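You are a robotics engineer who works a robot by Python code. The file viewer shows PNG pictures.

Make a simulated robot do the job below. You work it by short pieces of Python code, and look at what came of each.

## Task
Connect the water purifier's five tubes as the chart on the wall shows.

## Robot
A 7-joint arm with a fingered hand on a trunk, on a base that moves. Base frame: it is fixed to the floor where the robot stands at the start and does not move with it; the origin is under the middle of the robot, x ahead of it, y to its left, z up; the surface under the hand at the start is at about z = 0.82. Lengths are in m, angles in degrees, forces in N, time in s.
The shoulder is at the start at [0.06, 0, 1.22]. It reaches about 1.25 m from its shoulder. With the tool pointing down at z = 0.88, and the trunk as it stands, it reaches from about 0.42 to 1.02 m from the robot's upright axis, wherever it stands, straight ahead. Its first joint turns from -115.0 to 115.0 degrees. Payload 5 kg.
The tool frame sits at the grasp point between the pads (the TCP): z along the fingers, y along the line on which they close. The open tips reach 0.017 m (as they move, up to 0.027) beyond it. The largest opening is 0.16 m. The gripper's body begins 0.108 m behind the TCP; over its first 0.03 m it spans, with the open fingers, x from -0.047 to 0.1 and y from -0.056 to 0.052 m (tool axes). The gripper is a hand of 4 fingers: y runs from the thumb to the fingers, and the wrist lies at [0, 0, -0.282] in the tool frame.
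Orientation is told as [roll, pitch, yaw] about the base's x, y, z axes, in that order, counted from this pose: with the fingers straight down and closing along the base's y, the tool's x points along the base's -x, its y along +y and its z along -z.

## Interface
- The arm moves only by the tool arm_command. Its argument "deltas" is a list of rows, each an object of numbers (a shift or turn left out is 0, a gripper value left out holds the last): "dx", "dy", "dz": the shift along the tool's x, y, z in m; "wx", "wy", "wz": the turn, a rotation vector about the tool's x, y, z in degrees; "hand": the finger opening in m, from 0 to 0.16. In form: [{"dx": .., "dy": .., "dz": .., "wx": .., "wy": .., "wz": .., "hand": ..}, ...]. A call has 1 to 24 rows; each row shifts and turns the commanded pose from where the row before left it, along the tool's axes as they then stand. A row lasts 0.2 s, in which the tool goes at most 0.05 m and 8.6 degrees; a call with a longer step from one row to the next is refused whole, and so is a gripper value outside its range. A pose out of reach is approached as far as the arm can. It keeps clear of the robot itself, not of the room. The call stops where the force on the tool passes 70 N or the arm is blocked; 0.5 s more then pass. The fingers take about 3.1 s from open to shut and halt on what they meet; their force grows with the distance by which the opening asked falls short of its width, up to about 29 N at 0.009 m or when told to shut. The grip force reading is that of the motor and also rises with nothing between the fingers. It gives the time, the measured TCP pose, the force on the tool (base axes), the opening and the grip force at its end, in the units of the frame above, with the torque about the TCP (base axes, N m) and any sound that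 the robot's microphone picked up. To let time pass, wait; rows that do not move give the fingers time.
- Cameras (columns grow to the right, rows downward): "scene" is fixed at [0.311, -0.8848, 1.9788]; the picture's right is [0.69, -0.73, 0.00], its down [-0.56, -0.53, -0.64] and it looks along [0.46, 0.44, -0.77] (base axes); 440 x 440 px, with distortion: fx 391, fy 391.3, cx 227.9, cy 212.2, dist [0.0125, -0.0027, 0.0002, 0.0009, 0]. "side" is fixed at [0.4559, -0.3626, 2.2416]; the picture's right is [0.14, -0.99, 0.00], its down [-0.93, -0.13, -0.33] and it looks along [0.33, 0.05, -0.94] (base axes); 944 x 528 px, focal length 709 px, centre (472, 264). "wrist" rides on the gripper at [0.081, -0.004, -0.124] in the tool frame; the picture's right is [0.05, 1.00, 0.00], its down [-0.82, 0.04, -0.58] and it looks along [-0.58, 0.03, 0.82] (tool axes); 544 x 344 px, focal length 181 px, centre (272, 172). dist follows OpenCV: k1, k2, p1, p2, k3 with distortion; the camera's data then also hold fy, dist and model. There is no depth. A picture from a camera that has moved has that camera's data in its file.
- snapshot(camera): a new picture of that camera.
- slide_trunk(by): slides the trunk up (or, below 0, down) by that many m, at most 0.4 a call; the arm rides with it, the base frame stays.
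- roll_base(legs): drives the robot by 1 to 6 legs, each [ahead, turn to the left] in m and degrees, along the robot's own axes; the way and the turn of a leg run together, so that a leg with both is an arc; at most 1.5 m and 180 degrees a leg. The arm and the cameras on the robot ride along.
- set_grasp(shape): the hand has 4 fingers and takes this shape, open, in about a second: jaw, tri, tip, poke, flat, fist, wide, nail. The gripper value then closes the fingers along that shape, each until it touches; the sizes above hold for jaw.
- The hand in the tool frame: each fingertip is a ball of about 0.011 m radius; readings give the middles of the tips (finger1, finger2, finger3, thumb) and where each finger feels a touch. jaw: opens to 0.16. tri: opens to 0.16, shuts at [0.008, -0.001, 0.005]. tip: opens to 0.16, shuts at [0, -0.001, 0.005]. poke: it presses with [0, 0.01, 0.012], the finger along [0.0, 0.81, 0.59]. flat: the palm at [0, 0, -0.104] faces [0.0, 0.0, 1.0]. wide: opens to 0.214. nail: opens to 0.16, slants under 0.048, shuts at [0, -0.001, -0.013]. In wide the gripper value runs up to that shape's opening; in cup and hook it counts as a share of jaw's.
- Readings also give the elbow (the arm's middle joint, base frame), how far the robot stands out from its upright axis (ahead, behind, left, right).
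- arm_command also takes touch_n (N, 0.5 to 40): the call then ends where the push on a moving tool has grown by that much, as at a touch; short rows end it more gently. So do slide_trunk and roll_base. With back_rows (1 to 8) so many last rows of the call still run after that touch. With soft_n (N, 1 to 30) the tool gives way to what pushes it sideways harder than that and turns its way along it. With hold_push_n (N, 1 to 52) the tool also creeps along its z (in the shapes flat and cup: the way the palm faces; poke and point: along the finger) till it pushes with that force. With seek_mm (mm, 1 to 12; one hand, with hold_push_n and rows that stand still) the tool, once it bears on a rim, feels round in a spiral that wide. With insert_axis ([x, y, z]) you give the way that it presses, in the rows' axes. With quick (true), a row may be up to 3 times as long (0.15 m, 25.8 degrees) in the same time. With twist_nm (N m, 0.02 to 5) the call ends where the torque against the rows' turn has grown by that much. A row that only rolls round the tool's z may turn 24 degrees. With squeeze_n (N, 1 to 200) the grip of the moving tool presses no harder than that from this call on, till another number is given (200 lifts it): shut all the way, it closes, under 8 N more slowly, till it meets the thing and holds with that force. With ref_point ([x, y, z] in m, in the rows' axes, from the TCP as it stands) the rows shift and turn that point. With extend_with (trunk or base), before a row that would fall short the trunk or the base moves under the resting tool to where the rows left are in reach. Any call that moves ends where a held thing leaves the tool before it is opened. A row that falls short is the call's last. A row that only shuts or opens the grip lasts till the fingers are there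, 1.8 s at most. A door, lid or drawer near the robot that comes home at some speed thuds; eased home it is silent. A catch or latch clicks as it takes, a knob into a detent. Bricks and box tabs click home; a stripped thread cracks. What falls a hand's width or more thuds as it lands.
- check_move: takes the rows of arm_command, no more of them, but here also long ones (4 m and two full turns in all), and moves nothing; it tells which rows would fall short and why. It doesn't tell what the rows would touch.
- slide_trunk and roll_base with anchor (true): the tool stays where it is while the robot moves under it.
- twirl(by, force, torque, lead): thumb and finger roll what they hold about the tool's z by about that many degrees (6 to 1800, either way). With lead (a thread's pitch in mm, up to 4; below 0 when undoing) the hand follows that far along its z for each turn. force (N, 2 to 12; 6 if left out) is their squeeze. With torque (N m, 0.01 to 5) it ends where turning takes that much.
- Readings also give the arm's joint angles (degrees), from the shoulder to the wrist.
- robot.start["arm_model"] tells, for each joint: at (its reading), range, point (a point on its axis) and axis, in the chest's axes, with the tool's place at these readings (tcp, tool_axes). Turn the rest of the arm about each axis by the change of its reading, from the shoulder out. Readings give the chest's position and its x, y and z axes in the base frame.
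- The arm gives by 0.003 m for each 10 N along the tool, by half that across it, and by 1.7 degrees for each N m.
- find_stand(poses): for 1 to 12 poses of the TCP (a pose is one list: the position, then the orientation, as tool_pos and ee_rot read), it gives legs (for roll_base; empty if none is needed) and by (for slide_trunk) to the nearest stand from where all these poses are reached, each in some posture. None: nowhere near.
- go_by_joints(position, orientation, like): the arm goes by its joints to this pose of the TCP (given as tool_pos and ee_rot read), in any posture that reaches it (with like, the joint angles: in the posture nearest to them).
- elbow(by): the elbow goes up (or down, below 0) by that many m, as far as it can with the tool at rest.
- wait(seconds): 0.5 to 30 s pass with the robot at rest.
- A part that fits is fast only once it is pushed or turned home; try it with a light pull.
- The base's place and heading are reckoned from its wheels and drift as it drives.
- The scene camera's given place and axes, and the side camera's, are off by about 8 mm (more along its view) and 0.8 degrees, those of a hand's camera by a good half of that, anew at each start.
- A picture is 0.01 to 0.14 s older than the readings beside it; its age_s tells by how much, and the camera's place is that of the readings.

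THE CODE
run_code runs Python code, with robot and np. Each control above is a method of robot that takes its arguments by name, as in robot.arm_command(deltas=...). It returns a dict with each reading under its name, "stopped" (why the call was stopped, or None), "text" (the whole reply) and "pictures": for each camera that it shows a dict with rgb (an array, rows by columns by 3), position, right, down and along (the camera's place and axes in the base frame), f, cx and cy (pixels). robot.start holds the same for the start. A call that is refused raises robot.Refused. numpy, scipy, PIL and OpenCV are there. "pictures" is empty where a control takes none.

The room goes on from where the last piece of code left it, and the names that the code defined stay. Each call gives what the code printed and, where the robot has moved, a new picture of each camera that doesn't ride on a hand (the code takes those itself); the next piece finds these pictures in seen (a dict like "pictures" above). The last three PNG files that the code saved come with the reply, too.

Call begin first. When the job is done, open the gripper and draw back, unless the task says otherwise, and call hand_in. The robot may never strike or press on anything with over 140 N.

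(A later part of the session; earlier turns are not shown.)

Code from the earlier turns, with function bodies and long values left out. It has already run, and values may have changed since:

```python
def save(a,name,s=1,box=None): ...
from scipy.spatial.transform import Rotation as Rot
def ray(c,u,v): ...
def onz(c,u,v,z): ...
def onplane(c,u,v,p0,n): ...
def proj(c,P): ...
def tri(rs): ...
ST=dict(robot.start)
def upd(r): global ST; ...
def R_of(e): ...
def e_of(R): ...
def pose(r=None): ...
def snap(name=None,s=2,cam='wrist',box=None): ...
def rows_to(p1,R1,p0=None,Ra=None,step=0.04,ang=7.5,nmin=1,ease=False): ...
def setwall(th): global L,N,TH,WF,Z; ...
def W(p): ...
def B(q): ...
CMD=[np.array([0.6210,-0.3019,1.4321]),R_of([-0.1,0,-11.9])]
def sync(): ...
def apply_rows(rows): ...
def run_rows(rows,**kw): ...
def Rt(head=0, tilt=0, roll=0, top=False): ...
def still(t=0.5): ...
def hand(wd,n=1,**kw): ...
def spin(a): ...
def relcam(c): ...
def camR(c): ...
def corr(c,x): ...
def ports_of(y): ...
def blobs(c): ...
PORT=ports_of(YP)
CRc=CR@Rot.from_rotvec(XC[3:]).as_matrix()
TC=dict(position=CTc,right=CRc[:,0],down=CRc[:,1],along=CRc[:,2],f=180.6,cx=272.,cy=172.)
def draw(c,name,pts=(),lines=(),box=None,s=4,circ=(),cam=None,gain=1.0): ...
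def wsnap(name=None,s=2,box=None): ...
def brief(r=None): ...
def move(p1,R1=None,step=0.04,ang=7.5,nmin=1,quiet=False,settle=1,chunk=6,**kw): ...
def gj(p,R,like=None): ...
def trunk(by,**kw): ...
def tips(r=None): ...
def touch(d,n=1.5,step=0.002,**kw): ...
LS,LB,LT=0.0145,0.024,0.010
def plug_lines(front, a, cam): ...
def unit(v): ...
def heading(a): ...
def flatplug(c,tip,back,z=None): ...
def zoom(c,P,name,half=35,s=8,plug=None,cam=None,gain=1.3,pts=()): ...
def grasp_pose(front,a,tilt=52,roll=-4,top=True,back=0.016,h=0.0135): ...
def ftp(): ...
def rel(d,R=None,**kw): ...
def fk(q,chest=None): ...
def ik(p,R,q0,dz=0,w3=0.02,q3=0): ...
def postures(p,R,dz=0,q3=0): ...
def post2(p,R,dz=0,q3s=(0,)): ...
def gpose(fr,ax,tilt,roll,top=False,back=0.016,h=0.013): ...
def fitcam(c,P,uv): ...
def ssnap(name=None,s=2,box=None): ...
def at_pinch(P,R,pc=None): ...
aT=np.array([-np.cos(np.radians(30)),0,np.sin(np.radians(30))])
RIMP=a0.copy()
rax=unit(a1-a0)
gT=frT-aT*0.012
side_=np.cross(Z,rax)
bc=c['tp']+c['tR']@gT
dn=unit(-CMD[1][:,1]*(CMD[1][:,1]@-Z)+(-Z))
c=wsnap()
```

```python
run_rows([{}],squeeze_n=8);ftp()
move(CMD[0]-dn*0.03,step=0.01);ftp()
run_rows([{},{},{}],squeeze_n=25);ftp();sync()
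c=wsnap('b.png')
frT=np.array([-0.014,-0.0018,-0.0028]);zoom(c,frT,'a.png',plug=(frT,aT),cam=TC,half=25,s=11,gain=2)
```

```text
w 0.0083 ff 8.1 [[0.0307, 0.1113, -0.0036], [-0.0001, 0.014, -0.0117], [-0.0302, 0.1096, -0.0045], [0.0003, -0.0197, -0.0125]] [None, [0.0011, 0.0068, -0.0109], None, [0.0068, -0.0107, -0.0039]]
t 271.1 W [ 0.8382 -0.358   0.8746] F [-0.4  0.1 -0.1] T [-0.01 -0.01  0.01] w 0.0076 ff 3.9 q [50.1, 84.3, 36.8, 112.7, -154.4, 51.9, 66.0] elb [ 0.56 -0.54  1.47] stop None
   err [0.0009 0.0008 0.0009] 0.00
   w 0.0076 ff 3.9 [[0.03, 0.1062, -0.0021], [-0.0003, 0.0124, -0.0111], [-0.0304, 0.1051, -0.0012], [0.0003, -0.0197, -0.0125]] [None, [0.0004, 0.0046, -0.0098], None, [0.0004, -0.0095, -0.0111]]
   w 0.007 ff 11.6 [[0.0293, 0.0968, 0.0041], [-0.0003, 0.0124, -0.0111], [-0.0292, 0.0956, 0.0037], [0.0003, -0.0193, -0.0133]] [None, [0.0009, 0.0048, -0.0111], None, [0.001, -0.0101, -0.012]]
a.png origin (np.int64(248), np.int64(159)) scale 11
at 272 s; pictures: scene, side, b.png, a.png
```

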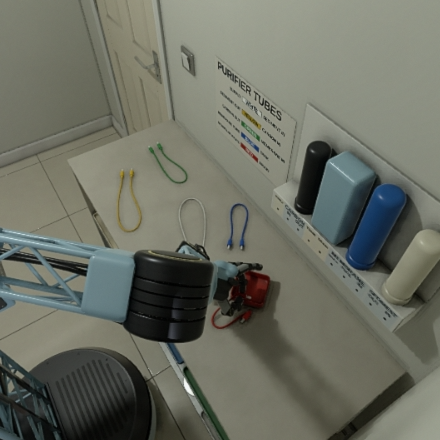

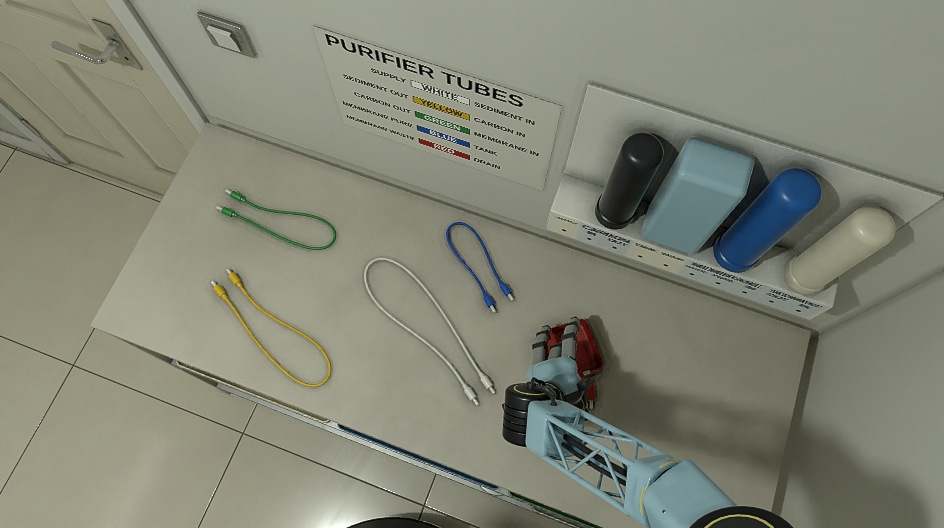

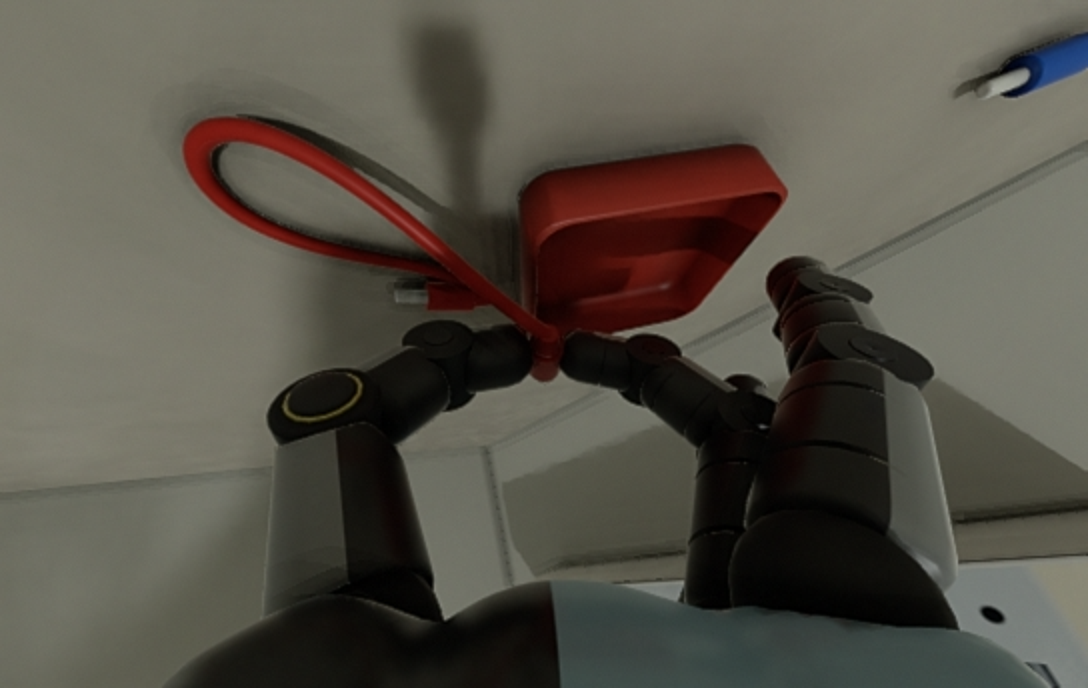

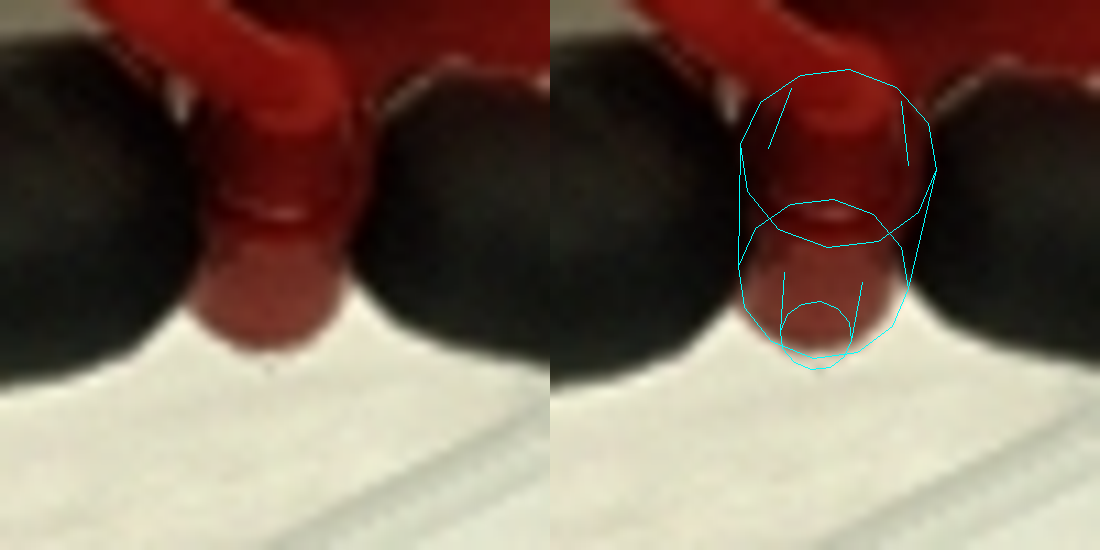

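```python
def Rins(aT,roll):
    # tool orientation that maps plug axis aT (tool frame) onto N, with pinch axis rolled by roll (0: fingers left, -90: fingers down)
    y=np.array([0,1.,0]);y=unit(y-aT*(y@aT));Ft=np.c_[aT,y,np.cross(aT,y)]
    yw=np.cos(np.radians(roll))*L+np.sin(np.radians(roll))*Z
    return np.c_[N,yw,np.cross(N,yw)]@Ft.T
frT=np.array([-0.0138,-0.0018,-0.0025]);tipT=frT+aT*LS
move(B([0.83,-0.42,1.0]),Rt(-45,30,0),step=0.03,quiet=True)
move(B([0.87,-0.46,1.09]),Rt(-25,30,-30),step=0.03);ftp()
R=Rins(aT,-70)
move(PORT[4]-N*0.06+[0,0,0.01]-R@tipT,R,step=0.03);
move(PORT[4]-N*0.025-R@tipT,R,step=0.02);still();ftp()
c=wsnap('b.png')
tp=c['tp']+c['tR']@tipT;print(W(tp-PORT[4]))
zoom(c,tp,'a.png',plug=(c['tp']+c['tR']@frT,c['tR']@aT),pts=PORT,half=35,s=8,gain=1.6)
s_=ssnap();zoom(s_,tp,'c.png',plug=(c['tp']+c['tR']@frT,c['tR']@aT),pts=PORT,half=35,s=8)
```

```text
t 275.9 W [ 0.8705 -0.4629  1.0893] F [-1.2 -0.   0.3] T [ 0.   -0.01 -0.02] w 0.0064 ff 10.8 q [29.9, 54.9, 22.1, 112.0, -110.9, 49.0, 9.7] elb [ 0.6  -0.37  1.72] stop None
   err [ 0.0005 -0.0029 -0.0007] 0.35
   w 0.0064 ff 10.8 [[0.0307, 0.0942, 0.0043], [0.0003, 0.013, -0.0122], [-0.0304, 0.0929, 0.0054], [0.0001, -0.0181, -0.0136]] [None, [0.0007, 0.0048, -0.0105], None, [0.0013, -0.0089, -0.012]]
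t 279.5 W [ 0.9534 -0.4466  1.0515] F [ 0.2  1.3 -1. ] T [ 0.01  0.02 -0.01] w 0.0059 ff 11.0 q [10.8, 70.8, 7.7, 100.7, -126.7, 73.0, -1.3] elb [ 0.7  -0.26  1.58] stop None
   err [-0.0031 -0.0016  0.0005] 0.48
t 280.8 W [ 0.9871 -0.4467  1.0411] F [-0.3  0.3 -0.2] T [-0.01 -0.01  0.02] w 0.0059 ff 11.4 q [10.6, 73.4, 8.1, 94.5, -125.7, 71.2, -4.7] elb [ 0.7  -0.26  1.56] stop None
   err [-0.0044 -0.0016  0.0001] 0.48
   w 0.006 ff 11.5 [[0.0296, 0.0947, 0.0042], [0.0001, 0.0132, -0.0111], [-0.0296, 0.0945, 0.0047], [0.0008, -0.019, -0.0129]] [None, [0.0006, 0.0048, -0.0104], None, [0.0011, -0.0088, -0.0109]]
[-0.0271 -0.0012  0.0006]
a.png origin (np.int64(237), np.int64(154)) scale 8
c.png origin (np.int64(627), np.int64(244)) scale 8
at 283 s; pictures: scene, side, b.png, a.png, c.png
```

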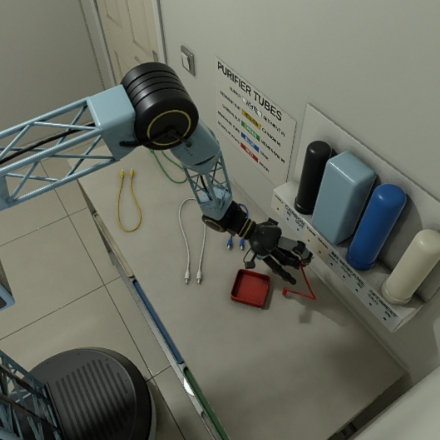

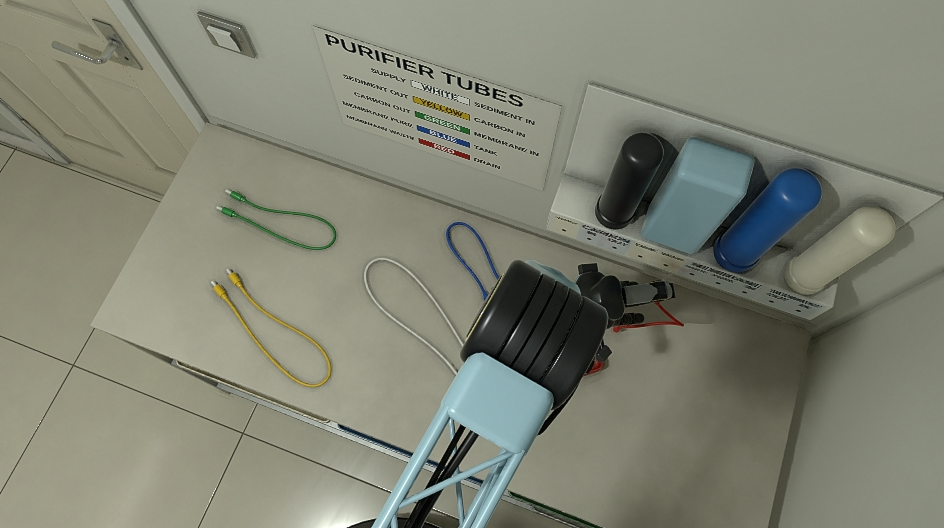

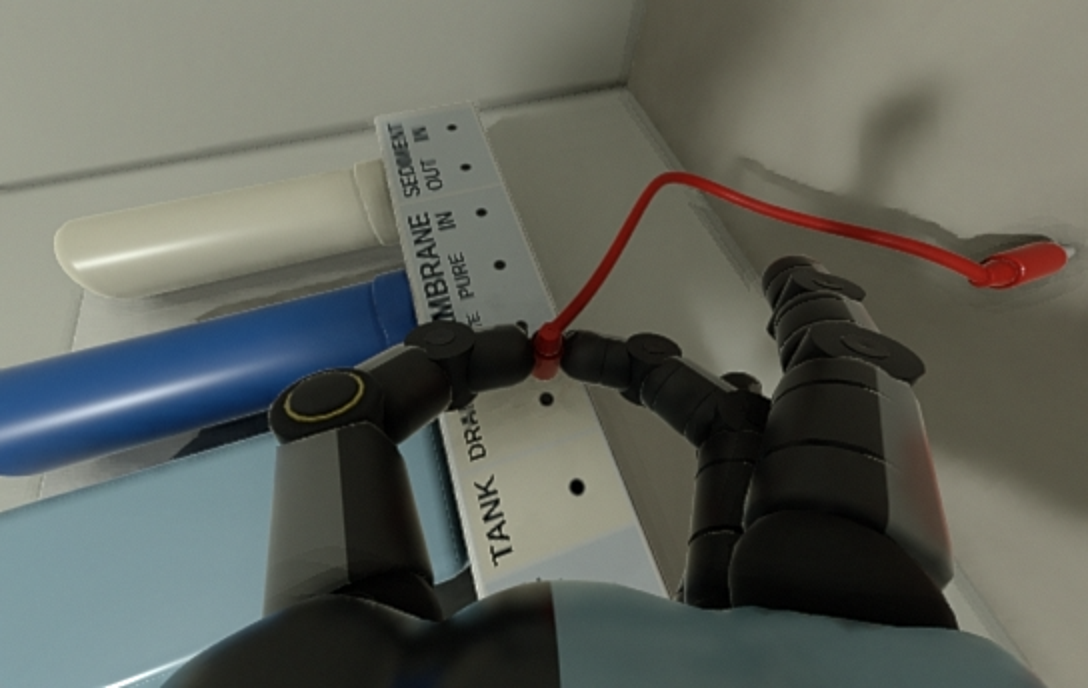

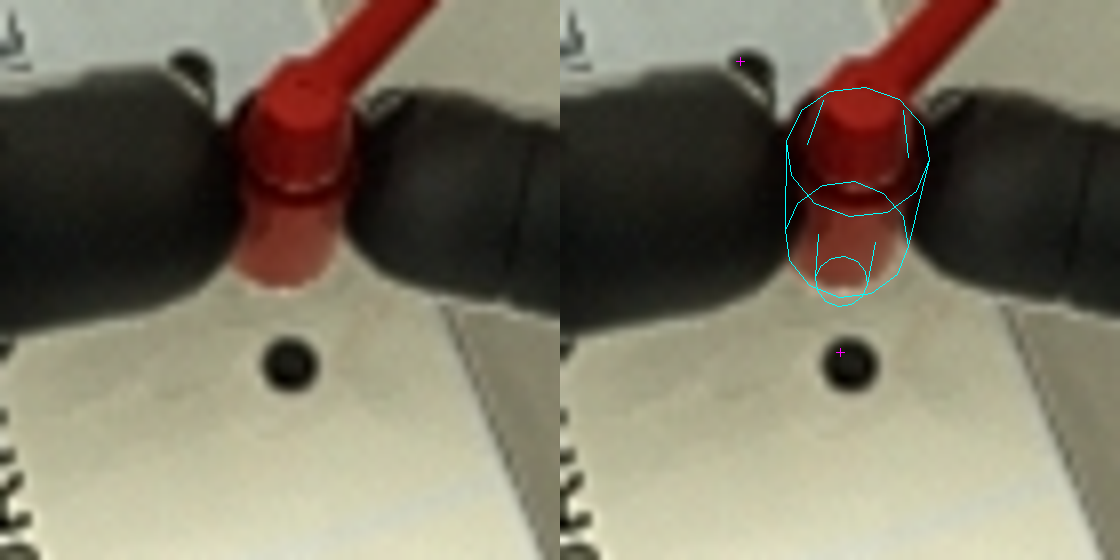

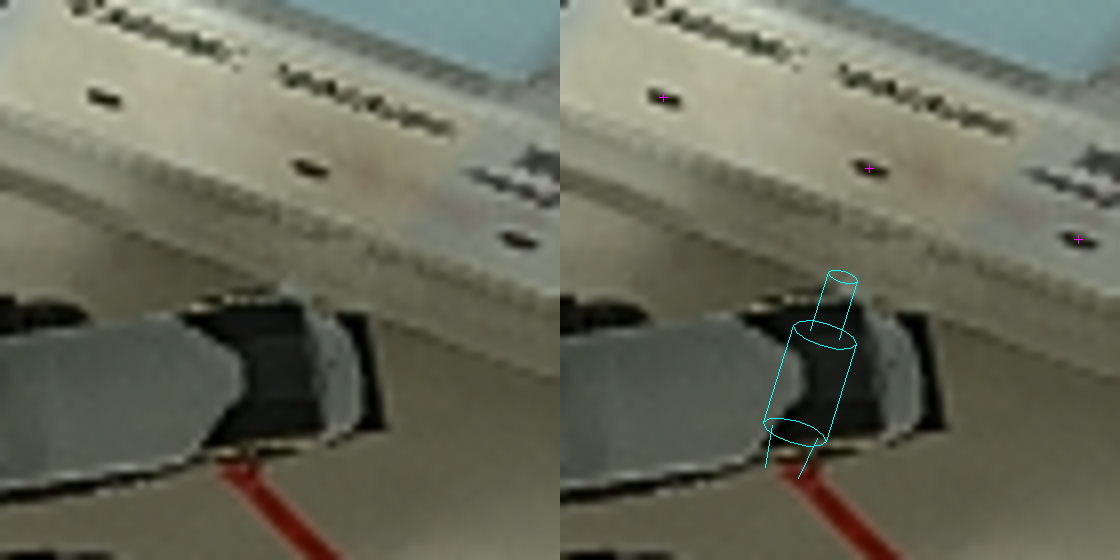

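```python
def portfix(c,i):
    b=blobs(c);pp=proj(c,PORT);out=[]
    for k in range(10):
        d=np.linalg.norm(b[:,:2]-pp[k],axis=1);j=d.argmin()
        if d[j]<4: out.append((k,W(onplane(c,*b[j,:2],PORT[k],N)-PORT[k])))
    print('ports',[(k,(o[1:]*1000).round(1).tolist()) for k,o in out])
    wts=np.array([1/(0.5+abs(k-i))**2 for k,o in out]);return PORT[i]+B(sum(w_*o for w_,(k,o) in zip(wts,out))/wts.sum())
frT=frT-CRc[:,1]*0.0009;tipT=frT+aT*LS
Pp=portfix(c,4);tp=c['tp']+c['tR']@tipT;d=Pp-tp;print(W(d))
move(CMD[0]+d-N*0.007,nmin=3,settle=2,quiet=True)
c=wsnap();tp=c['tp']+c['tR']@tipT;print(W(tp-Pp))
r=touch(N*0.014,1.5,step=0.001);brief();ftp()
c2=wsnap();tp2=c2['tp']+c2['tR']@tipT;print('tip-port',W(tp2-Pp))
zoom(c,tp,'a.png',plug=(c['tp']+c['tR']@frT,c['tR']@aT),pts=PORT,half=25,s=11,gain=1.6)
zoom(c2,tp2,'b.png',plug=(c2['tp']+c2['tR']@frT,c2['tR']@aT),pts=PORT,half=25,s=11,gain=1.6)
```

```text
ports [(3, [1.8, -0.7]), (4, [2.1, -0.7]), (6, [2.7, -0.6]), (7, [3.1, -0.5]), (8, [3.7, -0.4]), (9, [4.1, -0.4])]
[ 0.0275  0.004  -0.001 ]
[-0.0078 -0.0007 -0.0015]
t 286.9 W [ 1.0172 -0.4427  1.0396] F [-0.5  0.4  0. ] T [-0.    0.01  0.01] w 0.006 ff 10.7 q [9.6, 74.7, 8.0, 89.6, -124.0, 69.3, -7.8] elb [ 0.7  -0.25  1.55] stop stopped in row 10: the force on the tool changed by as much as was asked; the commanded pose now lies on the row's line, as far along as the tool got
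   w 0.006 ff 10.7 [[0.0296, 0.0947, 0.0042], [0.0001, 0.0132, -0.0111], [-0.0296, 0.0945, 0.0047], [0.0008, -0.019, -0.0129]] [None, [0.0014, 0.0049, -0.0101], None, [0.0007, -0.0095, -0.0108]]
tip-port [-0.0009 -0.0025 -0.0017]
a.png origin (np.int64(247), np.int64(163)) scale 11
b.png origin (np.int64(247), np.int64(163)) scale 11
at 287 s; pictures: scene, side, a.png, b.png
```

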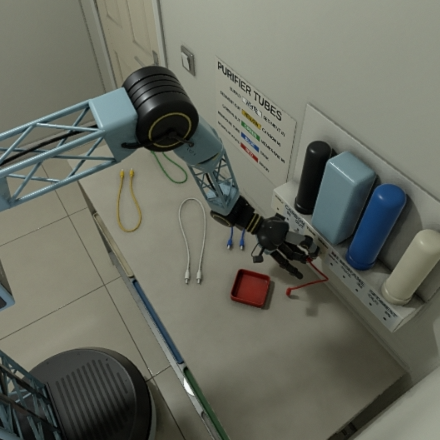

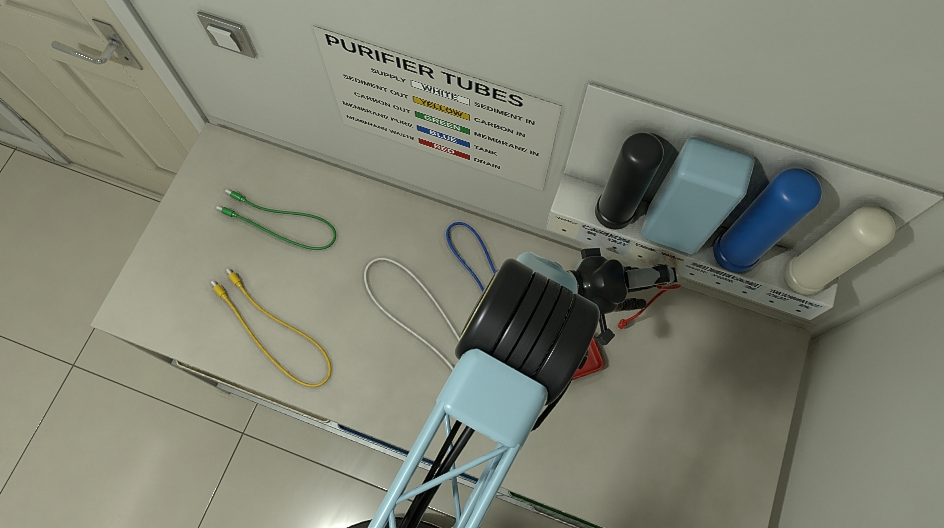

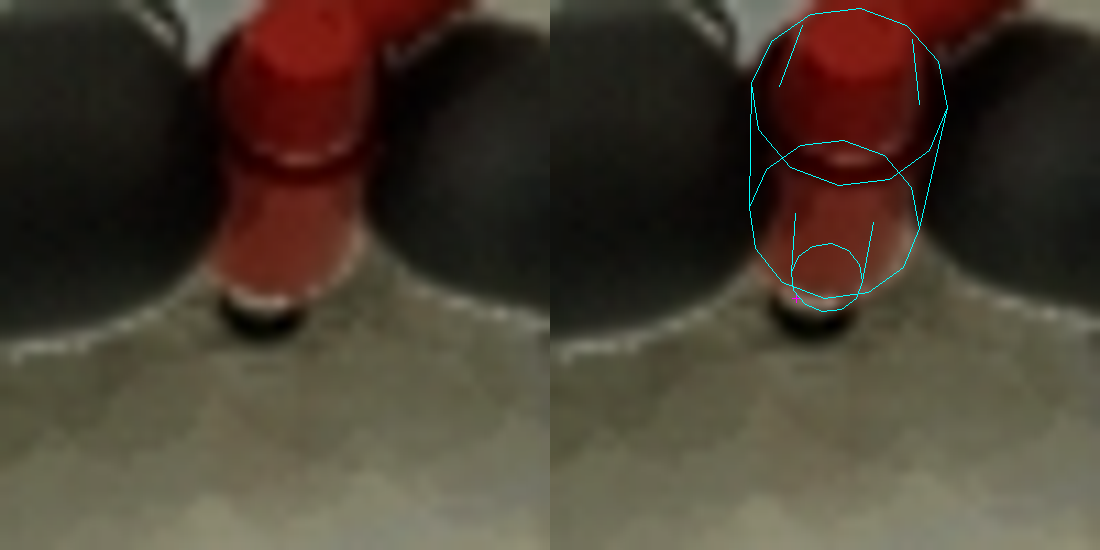

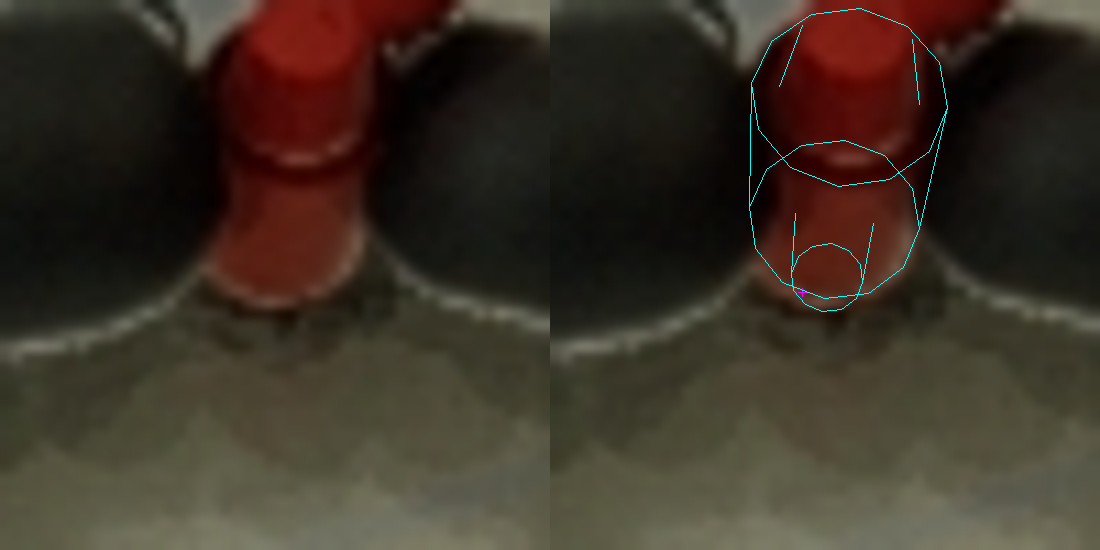

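```python
def tipoff(Pp):
    p,R=pose();return (W(p+R@tipT-Pp)*1000).round(1)
print(tipoff(Pp))
r=touch(N*0.008,4,step=0.001);brief();ftp();print(tipoff(Pp));print([l for l in r['text'].split('\n') if 'sound' in l or 'heard' in l])
c2=wsnap();tp2=c2['tp']+c2['tR']@tipT
zoom(c2,tp2,'b.png',plug=(c2['tp']+c2['tR']@frT,c2['tR']@aT),pts=PORT,half=25,s=11,gain=1.6)
```

```text
[ 0.4 -0.7 -1. ]
t 289.4 W [ 1.0207 -0.444   1.0402] F [-1.6  0.4 -0.4] T [ 0.06 -0.03  0.03] w 0.006 ff 25.3 q [9.5, 74.9, 7.9, 89.0, -123.8, 69.0, -8.1] elb [ 0.71 -0.25  1.55] stop stopped in row 7: the force on the tool changed by as much as was asked; the commanded pose now lies on the row's line, as far along as the tool got
   w 0.006 ff 25.3 [[0.0296, 0.0947, 0.0042], [0.0002, 0.0127, -0.0125], [-0.0297, 0.0948, 0.0038], [0.0003, -0.0179, -0.0142]] [None, [0.0, 0.0045, -0.0109], None, [-0.0006, -0.0094, -0.0127]]
[ 4.  -2.  -0.4]
[]
b.png origin (np.int64(247), np.int64(163)) scale 11
at 289 s; pictures: scene, side, b.png
```

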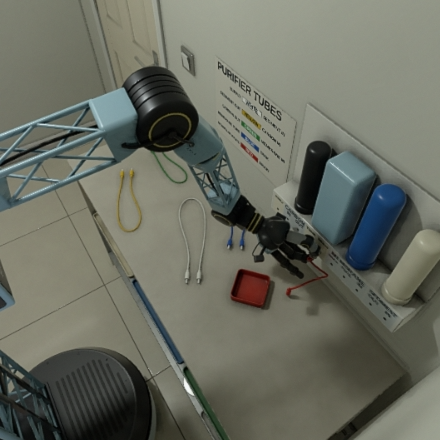

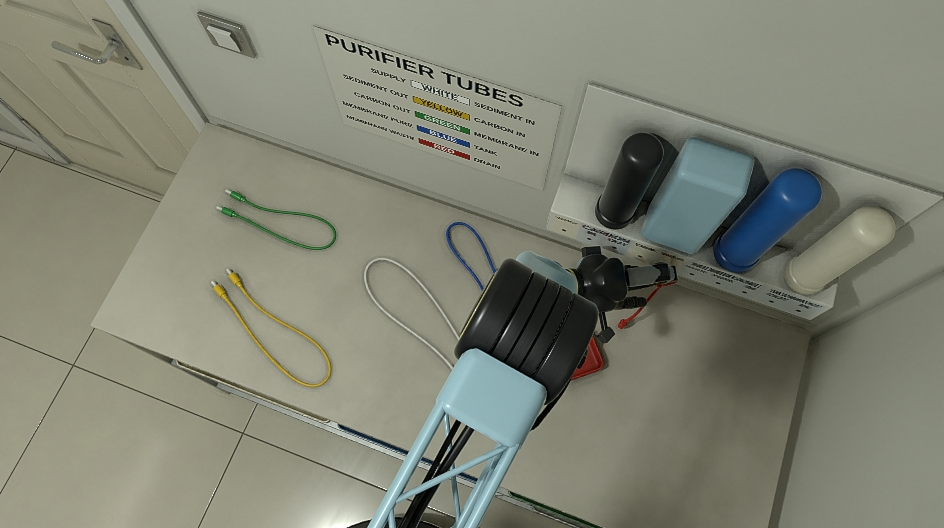

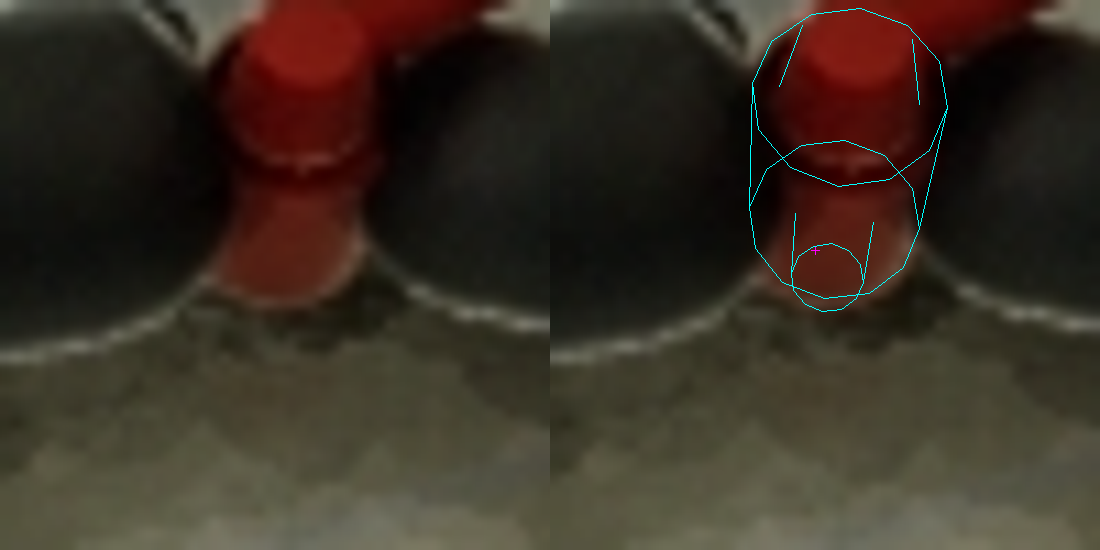

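```python
def odd(r):
    keys=('clock','tool_pos','ee_rot','wrist_','gripper_w','finger','shape','joint','elbow','trunk','robot x','stands','chest','touch:','mean force')
    o=[l for l in r['text'].split('\n') if not l.startswith(keys)]
    if o: print('   >>',o)
for k in range(2):
    r=touch(N*0.006,10,step=0.001);brief();ftp();print(tipoff(Pp));odd(r)
    if r['stopped']: break
c2=wsnap();tp2=c2['tp']+c2['tR']@tipT
zoom(c2,tp2,'b.png',plug=(c2['tp']+c2['tR']@frT,c2['tR']@aT),pts=PORT,half=25,s=11,gain=1.6)
```

```text
t 291.1 W [ 1.0241 -0.4434  1.0408] F [-5.  -0.2  0.1] T [ 0.   -0.07  0.07] w 0.0062 ff 24.6 q [9.4, 75.1, 7.9, 88.2, -123.5, 68.6, -8.6] elb [ 0.7  -0.25  1.55] stop None
   w 0.0062 ff 24.6 [[0.0297, 0.0935, 0.0052], [0.0002, 0.0127, -0.0125], [-0.0289, 0.0949, 0.0048], [0.0003, -0.0179, -0.0142]] [None, [-0.0002, 0.005, -0.0117], None, [0.0004, -0.009, -0.0122]]
[ 7.3 -1.4  0.2]
t 293.0 W [ 1.0298 -0.4431  1.0397] F [-9.7 -0.8  0.5] T [ 0.02 -0.08  0.06] w 0.0061 ff 25.2 q [9.3, 75.2, 7.8, 87.4, -123.1, 68.3, -9.2] elb [ 0.71 -0.25  1.55] stop None
   w 0.0061 ff 25.2 [[0.0297, 0.0935, 0.0052], [0.0002, 0.0127, -0.0125], [-0.0289, 0.0949, 0.0048], [0.0003, -0.0179, -0.0142]] [None, [-0.0002, 0.0053, -0.0103], None, [-0.0003, -0.0091, -0.0105]]
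[13.1 -1.1 -0.9]
b.png origin (np.int64(247), np.int64(163)) scale 11
at 294 s; pictures: scene, side, b.png
```

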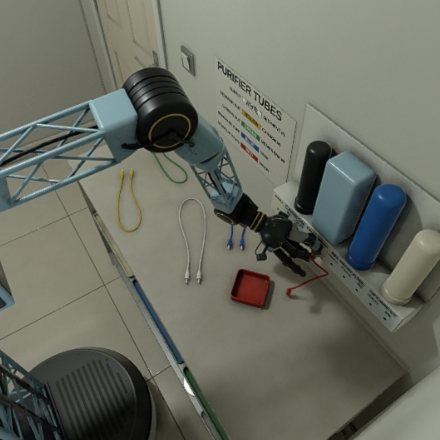

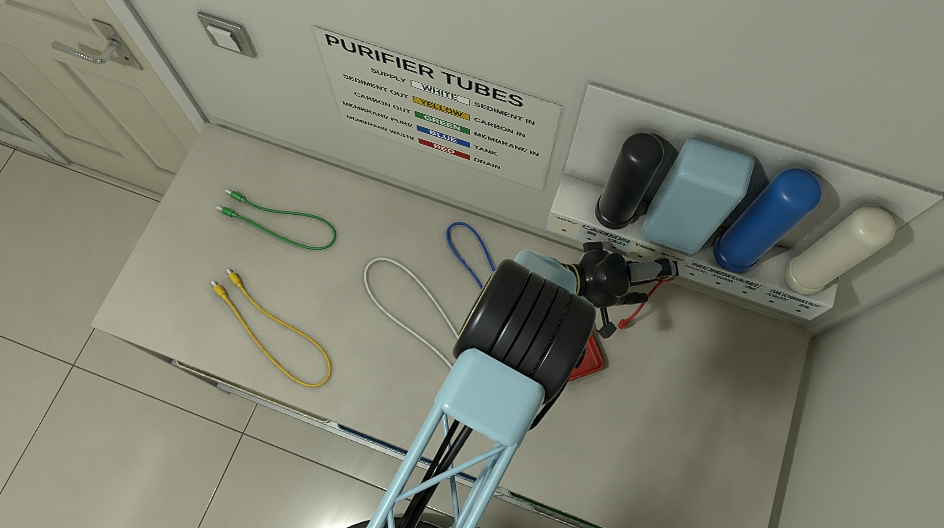

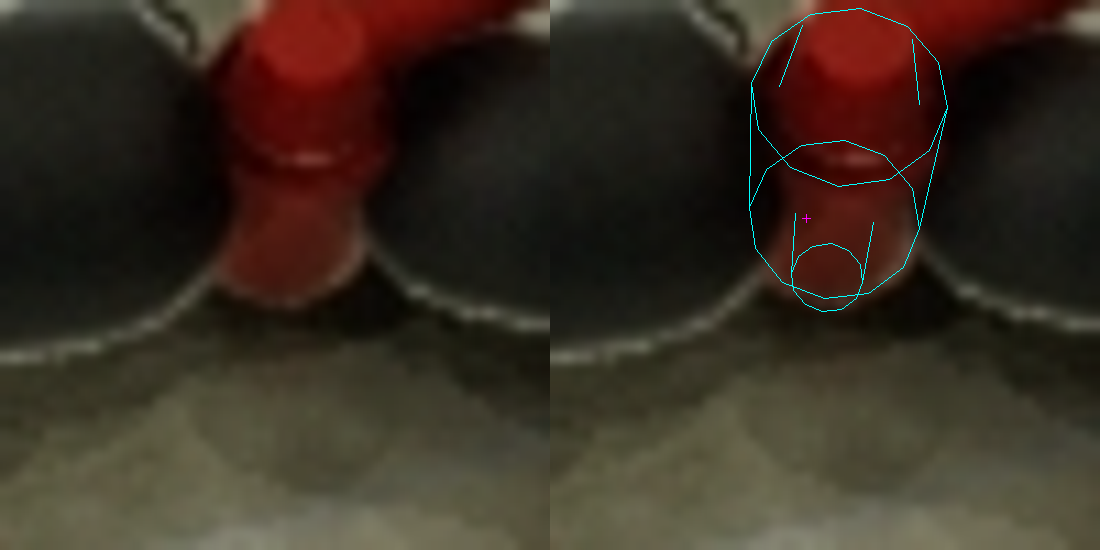

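```python
for k in range(4):
    r=touch(N*0.002,12,step=0.001);brief();ftp();print(tipoff(Pp));odd(r)
    if r['stopped'] or W(r['wrist_force'])[0]<-22: break
c2=wsnap();tp2=c2['tp']+c2['tR']@tipT
zoom(c2,tp2,'b.png',plug=(c2['tp']+c2['tR']@frT,c2['tR']@aT),pts=PORT,half=25,s=11,gain=1.6)
```

```text
t 294.3 W [ 1.0315 -0.4431  1.0414] F [-9.1 -0.4  1.5] T [ 0.   -0.06  0.06] w 0.0061 ff 24.7 q [9.2, 75.4, 7.8, 87.1, -123.1, 68.2, -9.3] elb [ 0.71 -0.24  1.55] stop None
   w 0.0061 ff 24.7 [[0.0297, 0.0935, 0.0052], [0.0002, 0.0127, -0.0125], [-0.0289, 0.0949, 0.0048], [0.0003, -0.0179, -0.0142]] [None, [-0.0005, 0.0047, -0.011], None, [0.0001, -0.0098, -0.0114]]
[14.7 -1.1  0.8]
   >> ['heard: snap']
t 295.0 W [ 1.0323 -0.4435  1.0402] F [-15.5  -0.1   1.5] T [ 0.01 -0.06  0.14] w 0.0064 ff 25.5 q [9.2, 75.4, 7.8, 87.0, -123.0, 68.0, -9.5] elb [ 0.71 -0.24  1.55] stop None
   w 0.0064 ff 25.5 [[0.0297, 0.0935, 0.0052], [0.0002, 0.0127, -0.0125], [-0.0289, 0.0949, 0.0048], [0.0003, -0.0179, -0.0142]] [None, [0.0001, 0.005, -0.0115], None, [0.0, -0.0092, -0.0118]]
[15.5 -1.5 -0.4]
t 295.8 W [ 1.0325 -0.4437  1.0402] F [-18.4   0.3   1.4] T [ 0.   -0.07  0.14] w 0.0067 ff 24.3 q [9.2, 75.4, 7.7, 86.9, -123.0, 67.9, -9.5] elb [ 0.7  -0.25  1.55] stop None
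   w 0.0067 ff 24.3 [[0.0297, 0.0935, 0.0052], [0.0002, 0.0127, -0.0125], [-0.0289, 0.0949, 0.0048], [0.0003, -0.0179, -0.0142]] [None, [-0.0007, 0.0051, -0.0101], None, [0.001, -0.0087, -0.0113]]
[15.8 -1.7 -0.3]
t 296.7 W [ 1.0328 -0.4437  1.0402] F [-24.4  -1.7   1.7] T [-0.02 -0.07  0.18] w 0.0068 ff 24.6 q [9.2, 75.5, 7.7, 86.7, -122.9, 67.9, -9.6] elb [ 0.7  -0.24  1.54] stop None
   w 0.0068 ff 24.6 [[0.0297, 0.0935, 0.0052], [0.0002, 0.0127, -0.0125], [-0.0289, 0.0949, 0.0048], [0.0003, -0.0179, -0.0142]] [None, [-0.0016, 0.0049, -0.0106], None, [0.0005, -0.0092, -0.0111]]
[16.1 -1.7 -0.3]
b.png origin (np.int64(247), np.int64(163)) scale 11
at 297 s; pictures: scene, side, b.png
```

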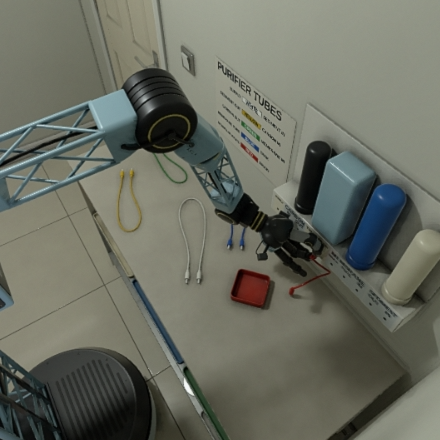

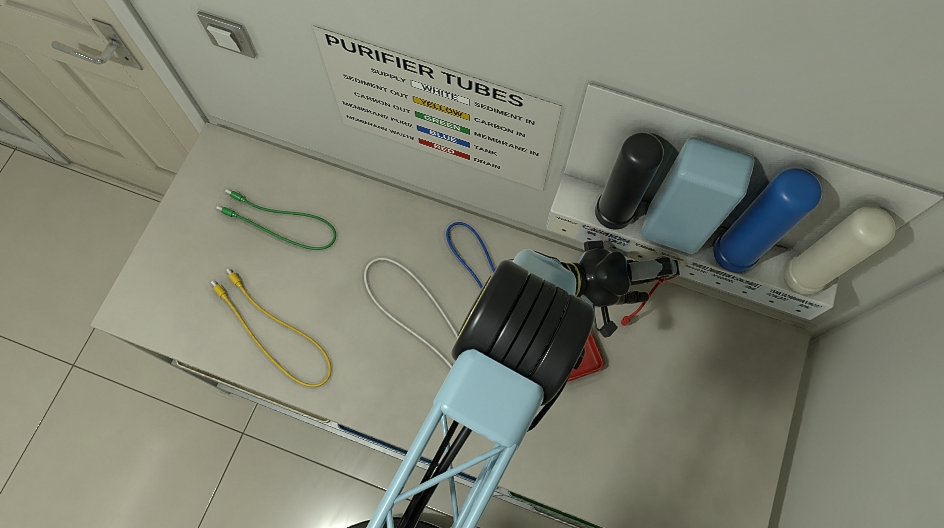

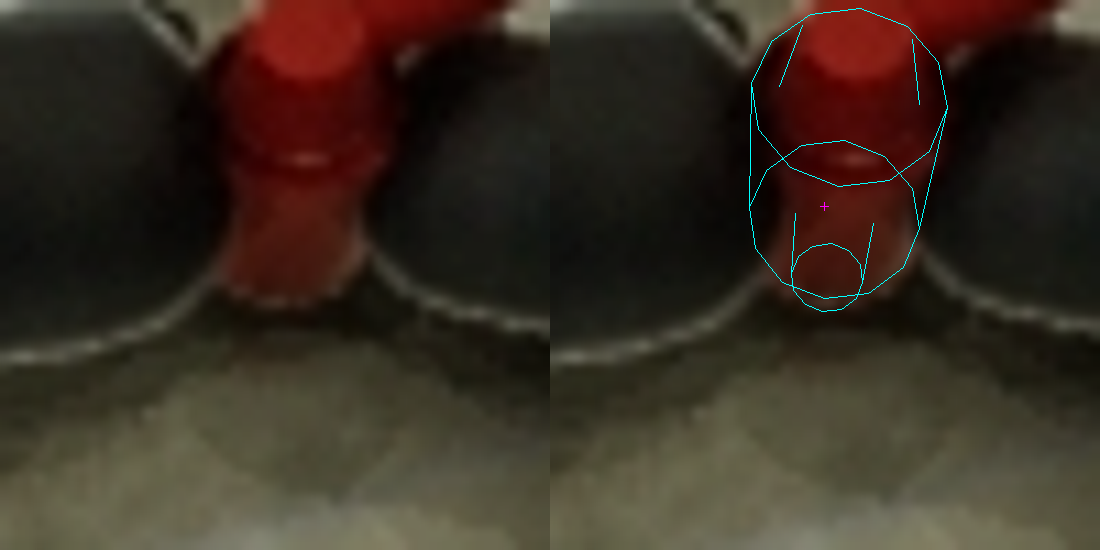

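```python
def pulltest(Pp,n=3.5):
    for k in range(14):
        F=W(ST['wrist_force'])[0]
        if F>n: break
        st=float(np.clip((n+0.8-F)*0.00025,0.0006,0.004))
        v=CMD[1].T@(-N*st);r=run_rows([dict(dx=v[0],dy=v[1],dz=v[2]),{},{}]);odd(r)
        print('   pull F %.1f'%W(r['wrist_force'])[0],tipoff(Pp))
        if tipoff(Pp)[0]<9: print('NOT HELD');break
    v=CMD[1].T@(N*0.001);run_rows([dict(dx=v[0],dy=v[1],dz=v[2])])
pulltest(Pp)
hand(0.034,1);ftp();sync()
zt=CMD[1][:,2].copy()
move(CMD[0]-zt*0.03-N*0.008,step=0.01,quiet=True)
move(CMD[0]-zt*0.05-N*0.03,step=0.02);still()
c=wsnap('a.png');K2=c
```

```text
pull F -15.1 [15.8 -1.5 -0.3]
   pull F -7.3 [15.4 -1.4 -0.1]
   pull F -0.9 [15.1 -0.  -0.5]
   pull F 2.5 [14.7  0.2 -0.5]
   pull F 4.5 [14.7 -0.1 -0.5]
   w 0.0349 ff 0.1 [[0.0297, 0.1249, -0.0146], [-0.0005, 0.0277, -0.0122], [-0.03, 0.1215, -0.0135], [-0.0001, -0.0303, -0.0137]] None
t 306.0 W [ 0.9538 -0.3775  1.065 ] F [-0.1 -0.  -0.3] T [-0.02 -0.04  0.01] w 0.0349 ff 0.1 q [6.0, 69.9, 9.8, 101.8, -121.2, 75.6, -2.1] elb [ 0.7  -0.21  1.59] stop None
   err [0.0014 0.0009 0.0001] 0.10
at 307 s; pictures: scene, side, a.png
```

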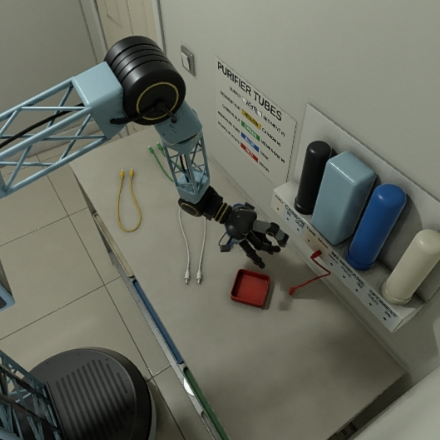

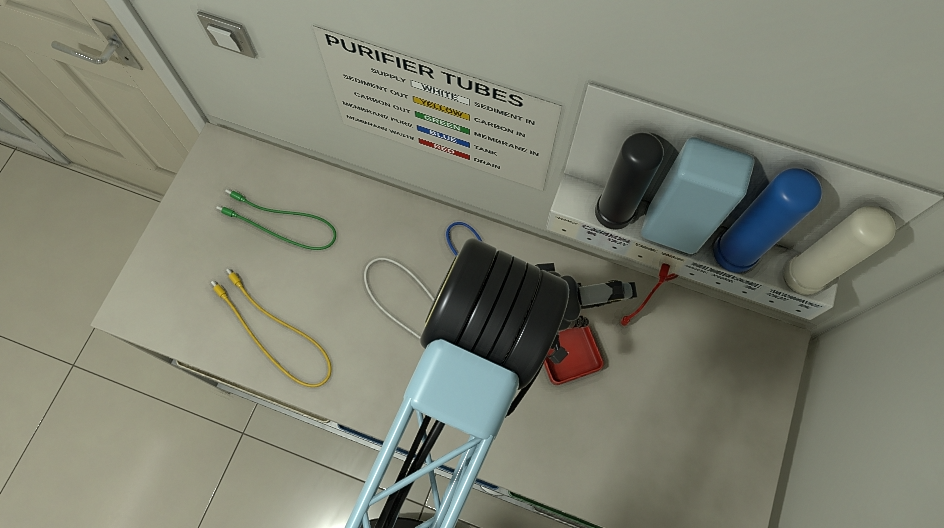

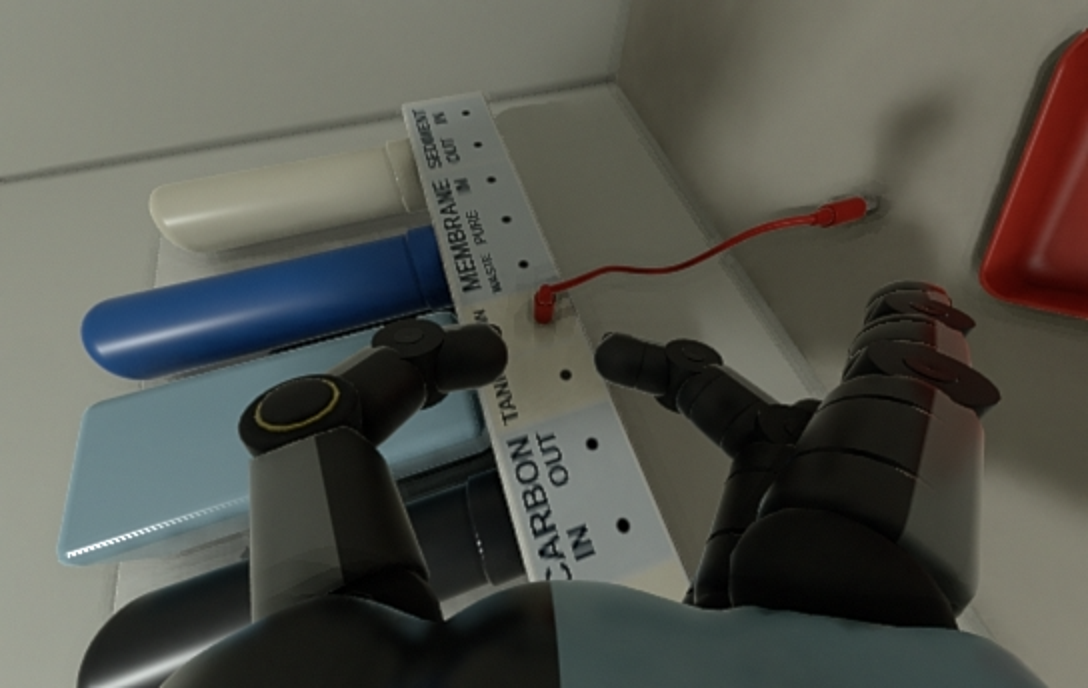

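```python
def aof(t): return np.array([-np.cos(np.radians(t)),0,np.sin(np.radians(t))])
still(3);c1=wsnap()
move(B([0.90,-0.40,0.99]),Rt(-10,25,-40));still(1);c2=wsnap('a.png')
save(np.hstack([c1['rgb'][70:140,385:455]]),'b.png',8)
print('grasp');post2(B([0.96,-0.44,0.85]),Rt(-65,30,top=True))
for r_ in(-60,-90): print('ins',r_);post2(PORT[5]-N*0.02,Rins(aof(60),r_))
```

```text
t 311.2 W [ 0.9001 -0.4001  0.9902] F [-0.6 -0.2 -0.3] T [-0.01 -0.02 -0.01] w 0.0349 ff 0.1 q [20.3, 67.8, 19.1, 104.6, -116.6, 56.2, 4.9] elb [ 0.67 -0.33  1.61] stop None
   err [ 0.0001 -0.0001  0.0002] 0.17
grasp
    [  11.   79.   -0.   81.  -88.   24. -133.] elb [ 0.71 -0.27  1.51]
    [ 11.  79.  -0.  81.  92. -24.  47.] elb [ 0.71 -0.27  1.51]
ins -60
    [  19.   73.   -0.  100.    8.  -68. -154.] elb [ 0.68 -0.33  1.57]
ins -90
at 312 s; pictures: scene, side, a.png, b.png
```

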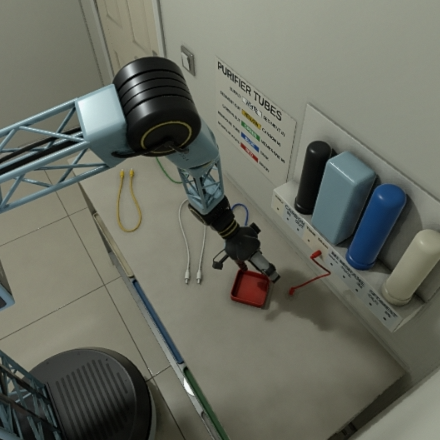

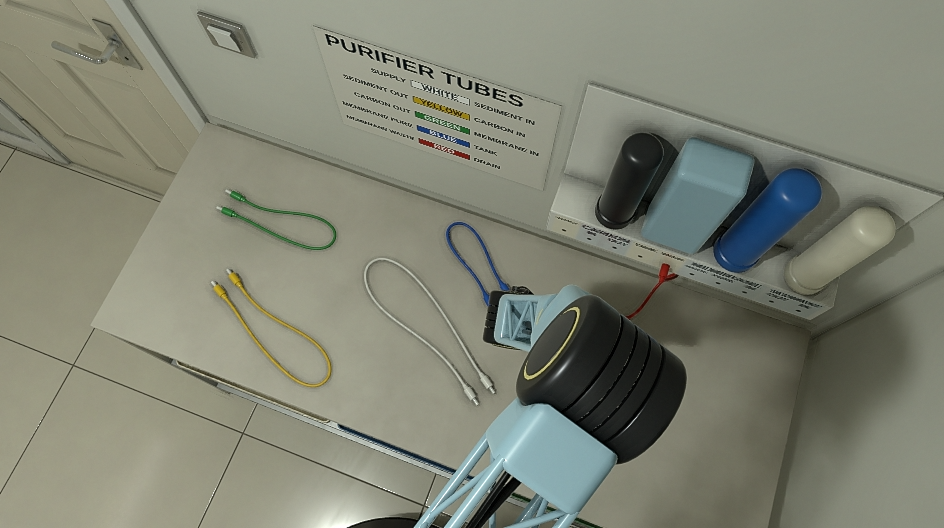

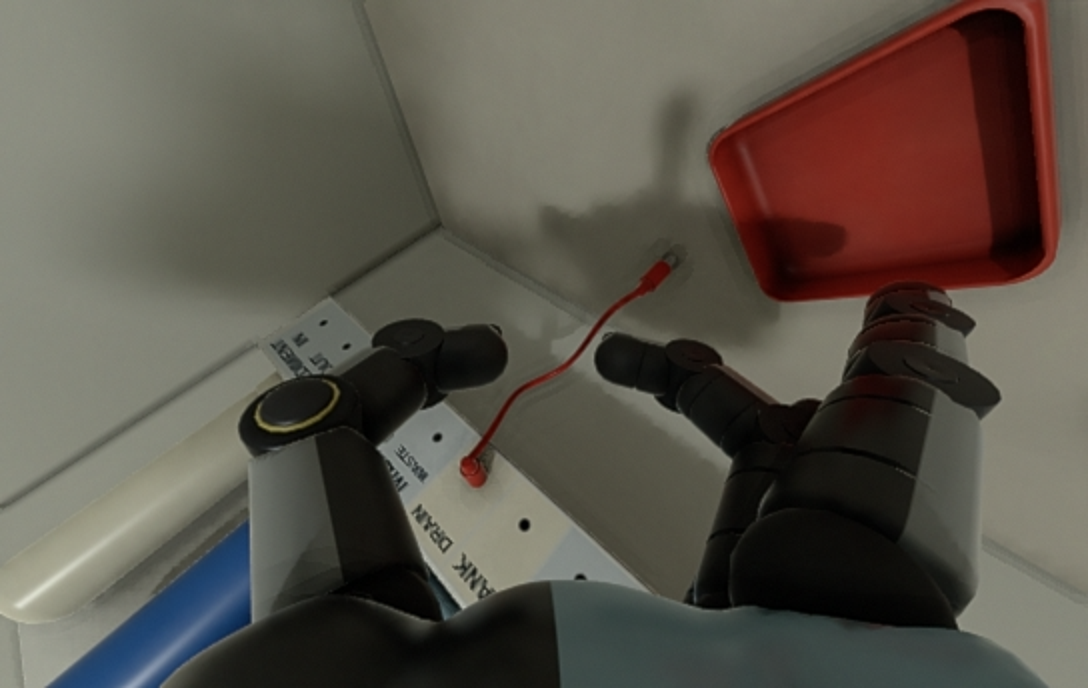

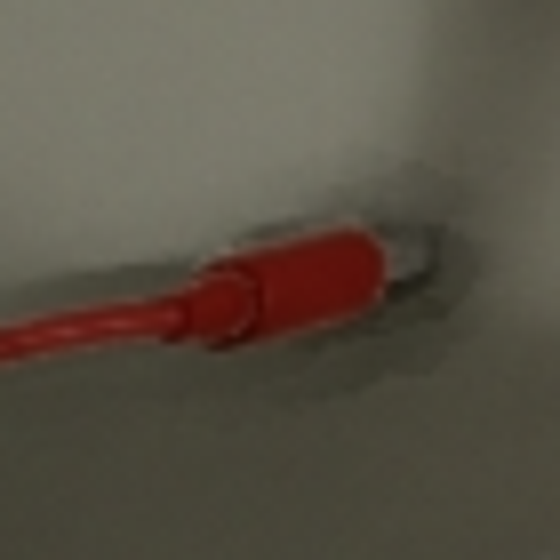

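```python
def simpath(way,q0,q3=None,dz=0,n=4):
    q=np.array(q0,float)
    for (pa,Ra),(pb,Rb) in zip(way[:-1],way[1:]):
        rv=Rot.from_matrix(Ra.T@Rb).as_rotvec()
        for k in range(0 if pa is way[0][0] else 1,n+1):
            q,e,P=ik(pa+(pb-pa)*k/n,Ra@Rot.from_rotvec(rv*k/n).as_matrix(),q,dz,w3=0.1,q3=q0[2] if q3 is None else q3)
            print('   ',q.round(0),'%.2f'%e,'elb',W(P[3]).round(2),'wr',W(P[5]).round(2))
Zf=zoom(c2,onz(c2,328,138,0.85),'a.png',half=25,s=11,gain=1.8)
for u in(-35,):
  for i in (5,9):
    way=[(B([0.96,-0.44,0.85]),Rt(u,30,top=True)),(PORT[i]-N*0.06,Rins(aof(60),-120))]
    print(u,i);simpath(way,[20,78,0,90,30,-20,70])
```

```text
a.png origin (np.int64(303), np.int64(113)) scale 11
-35 5
    [ 16.  77.   0.  88.  33. -17.  74.] 0.00 elb [ 0.69 -0.31  1.53] wr [ 0.84 -0.36  1.09]
    [ 20.  76.   0.  98.   1. -41. 113.] 0.00 elb [ 0.68 -0.34  1.54] wr [ 0.77 -0.38  1.09]
    [ 22.  79.   0. 101.  -4. -66. 128.] 0.00 elb [ 0.68 -0.36  1.52] wr [ 0.73 -0.38  1.06]
    [ 22.  83.   0.  98.  -2. -87. 140.] 0.00 elb [ 0.68 -0.36  1.48] wr [ 0.71 -0.38  1.02]
    [  20.   88.    0.   91.    6. -103.  153.] 0.00 elb [ 0.69 -0.34  1.44] wr [ 0.74 -0.36  0.98]
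-35 9
    [ 16.  77.   0.  88.  33. -17.  74.] 0.00 elb [ 0.69 -0.31  1.53] wr [ 0.84 -0.36  1.09]
    [ 24.  76.   0.  95.  -4. -39. 114.] 0.00 elb [ 0.67 -0.38  1.54] wr [ 0.77 -0.42  1.09]
    [ 31.  79.   0.  94. -13. -61. 129.] 0.00 elb [ 0.65 -0.43  1.51] wr [ 0.73 -0.48  1.06]
    [ 35.  84.   0.  88. -15. -79. 142.] 0.00 elb [ 0.63 -0.46  1.47] wr [ 0.71 -0.52  1.02]
    [ 36.  91.   0.  76. -10. -92. 156.] 0.00 elb [ 0.62 -0.47  1.41] wr [ 0.74 -0.55  0.98]
at 312 s; pictures: a.png
```

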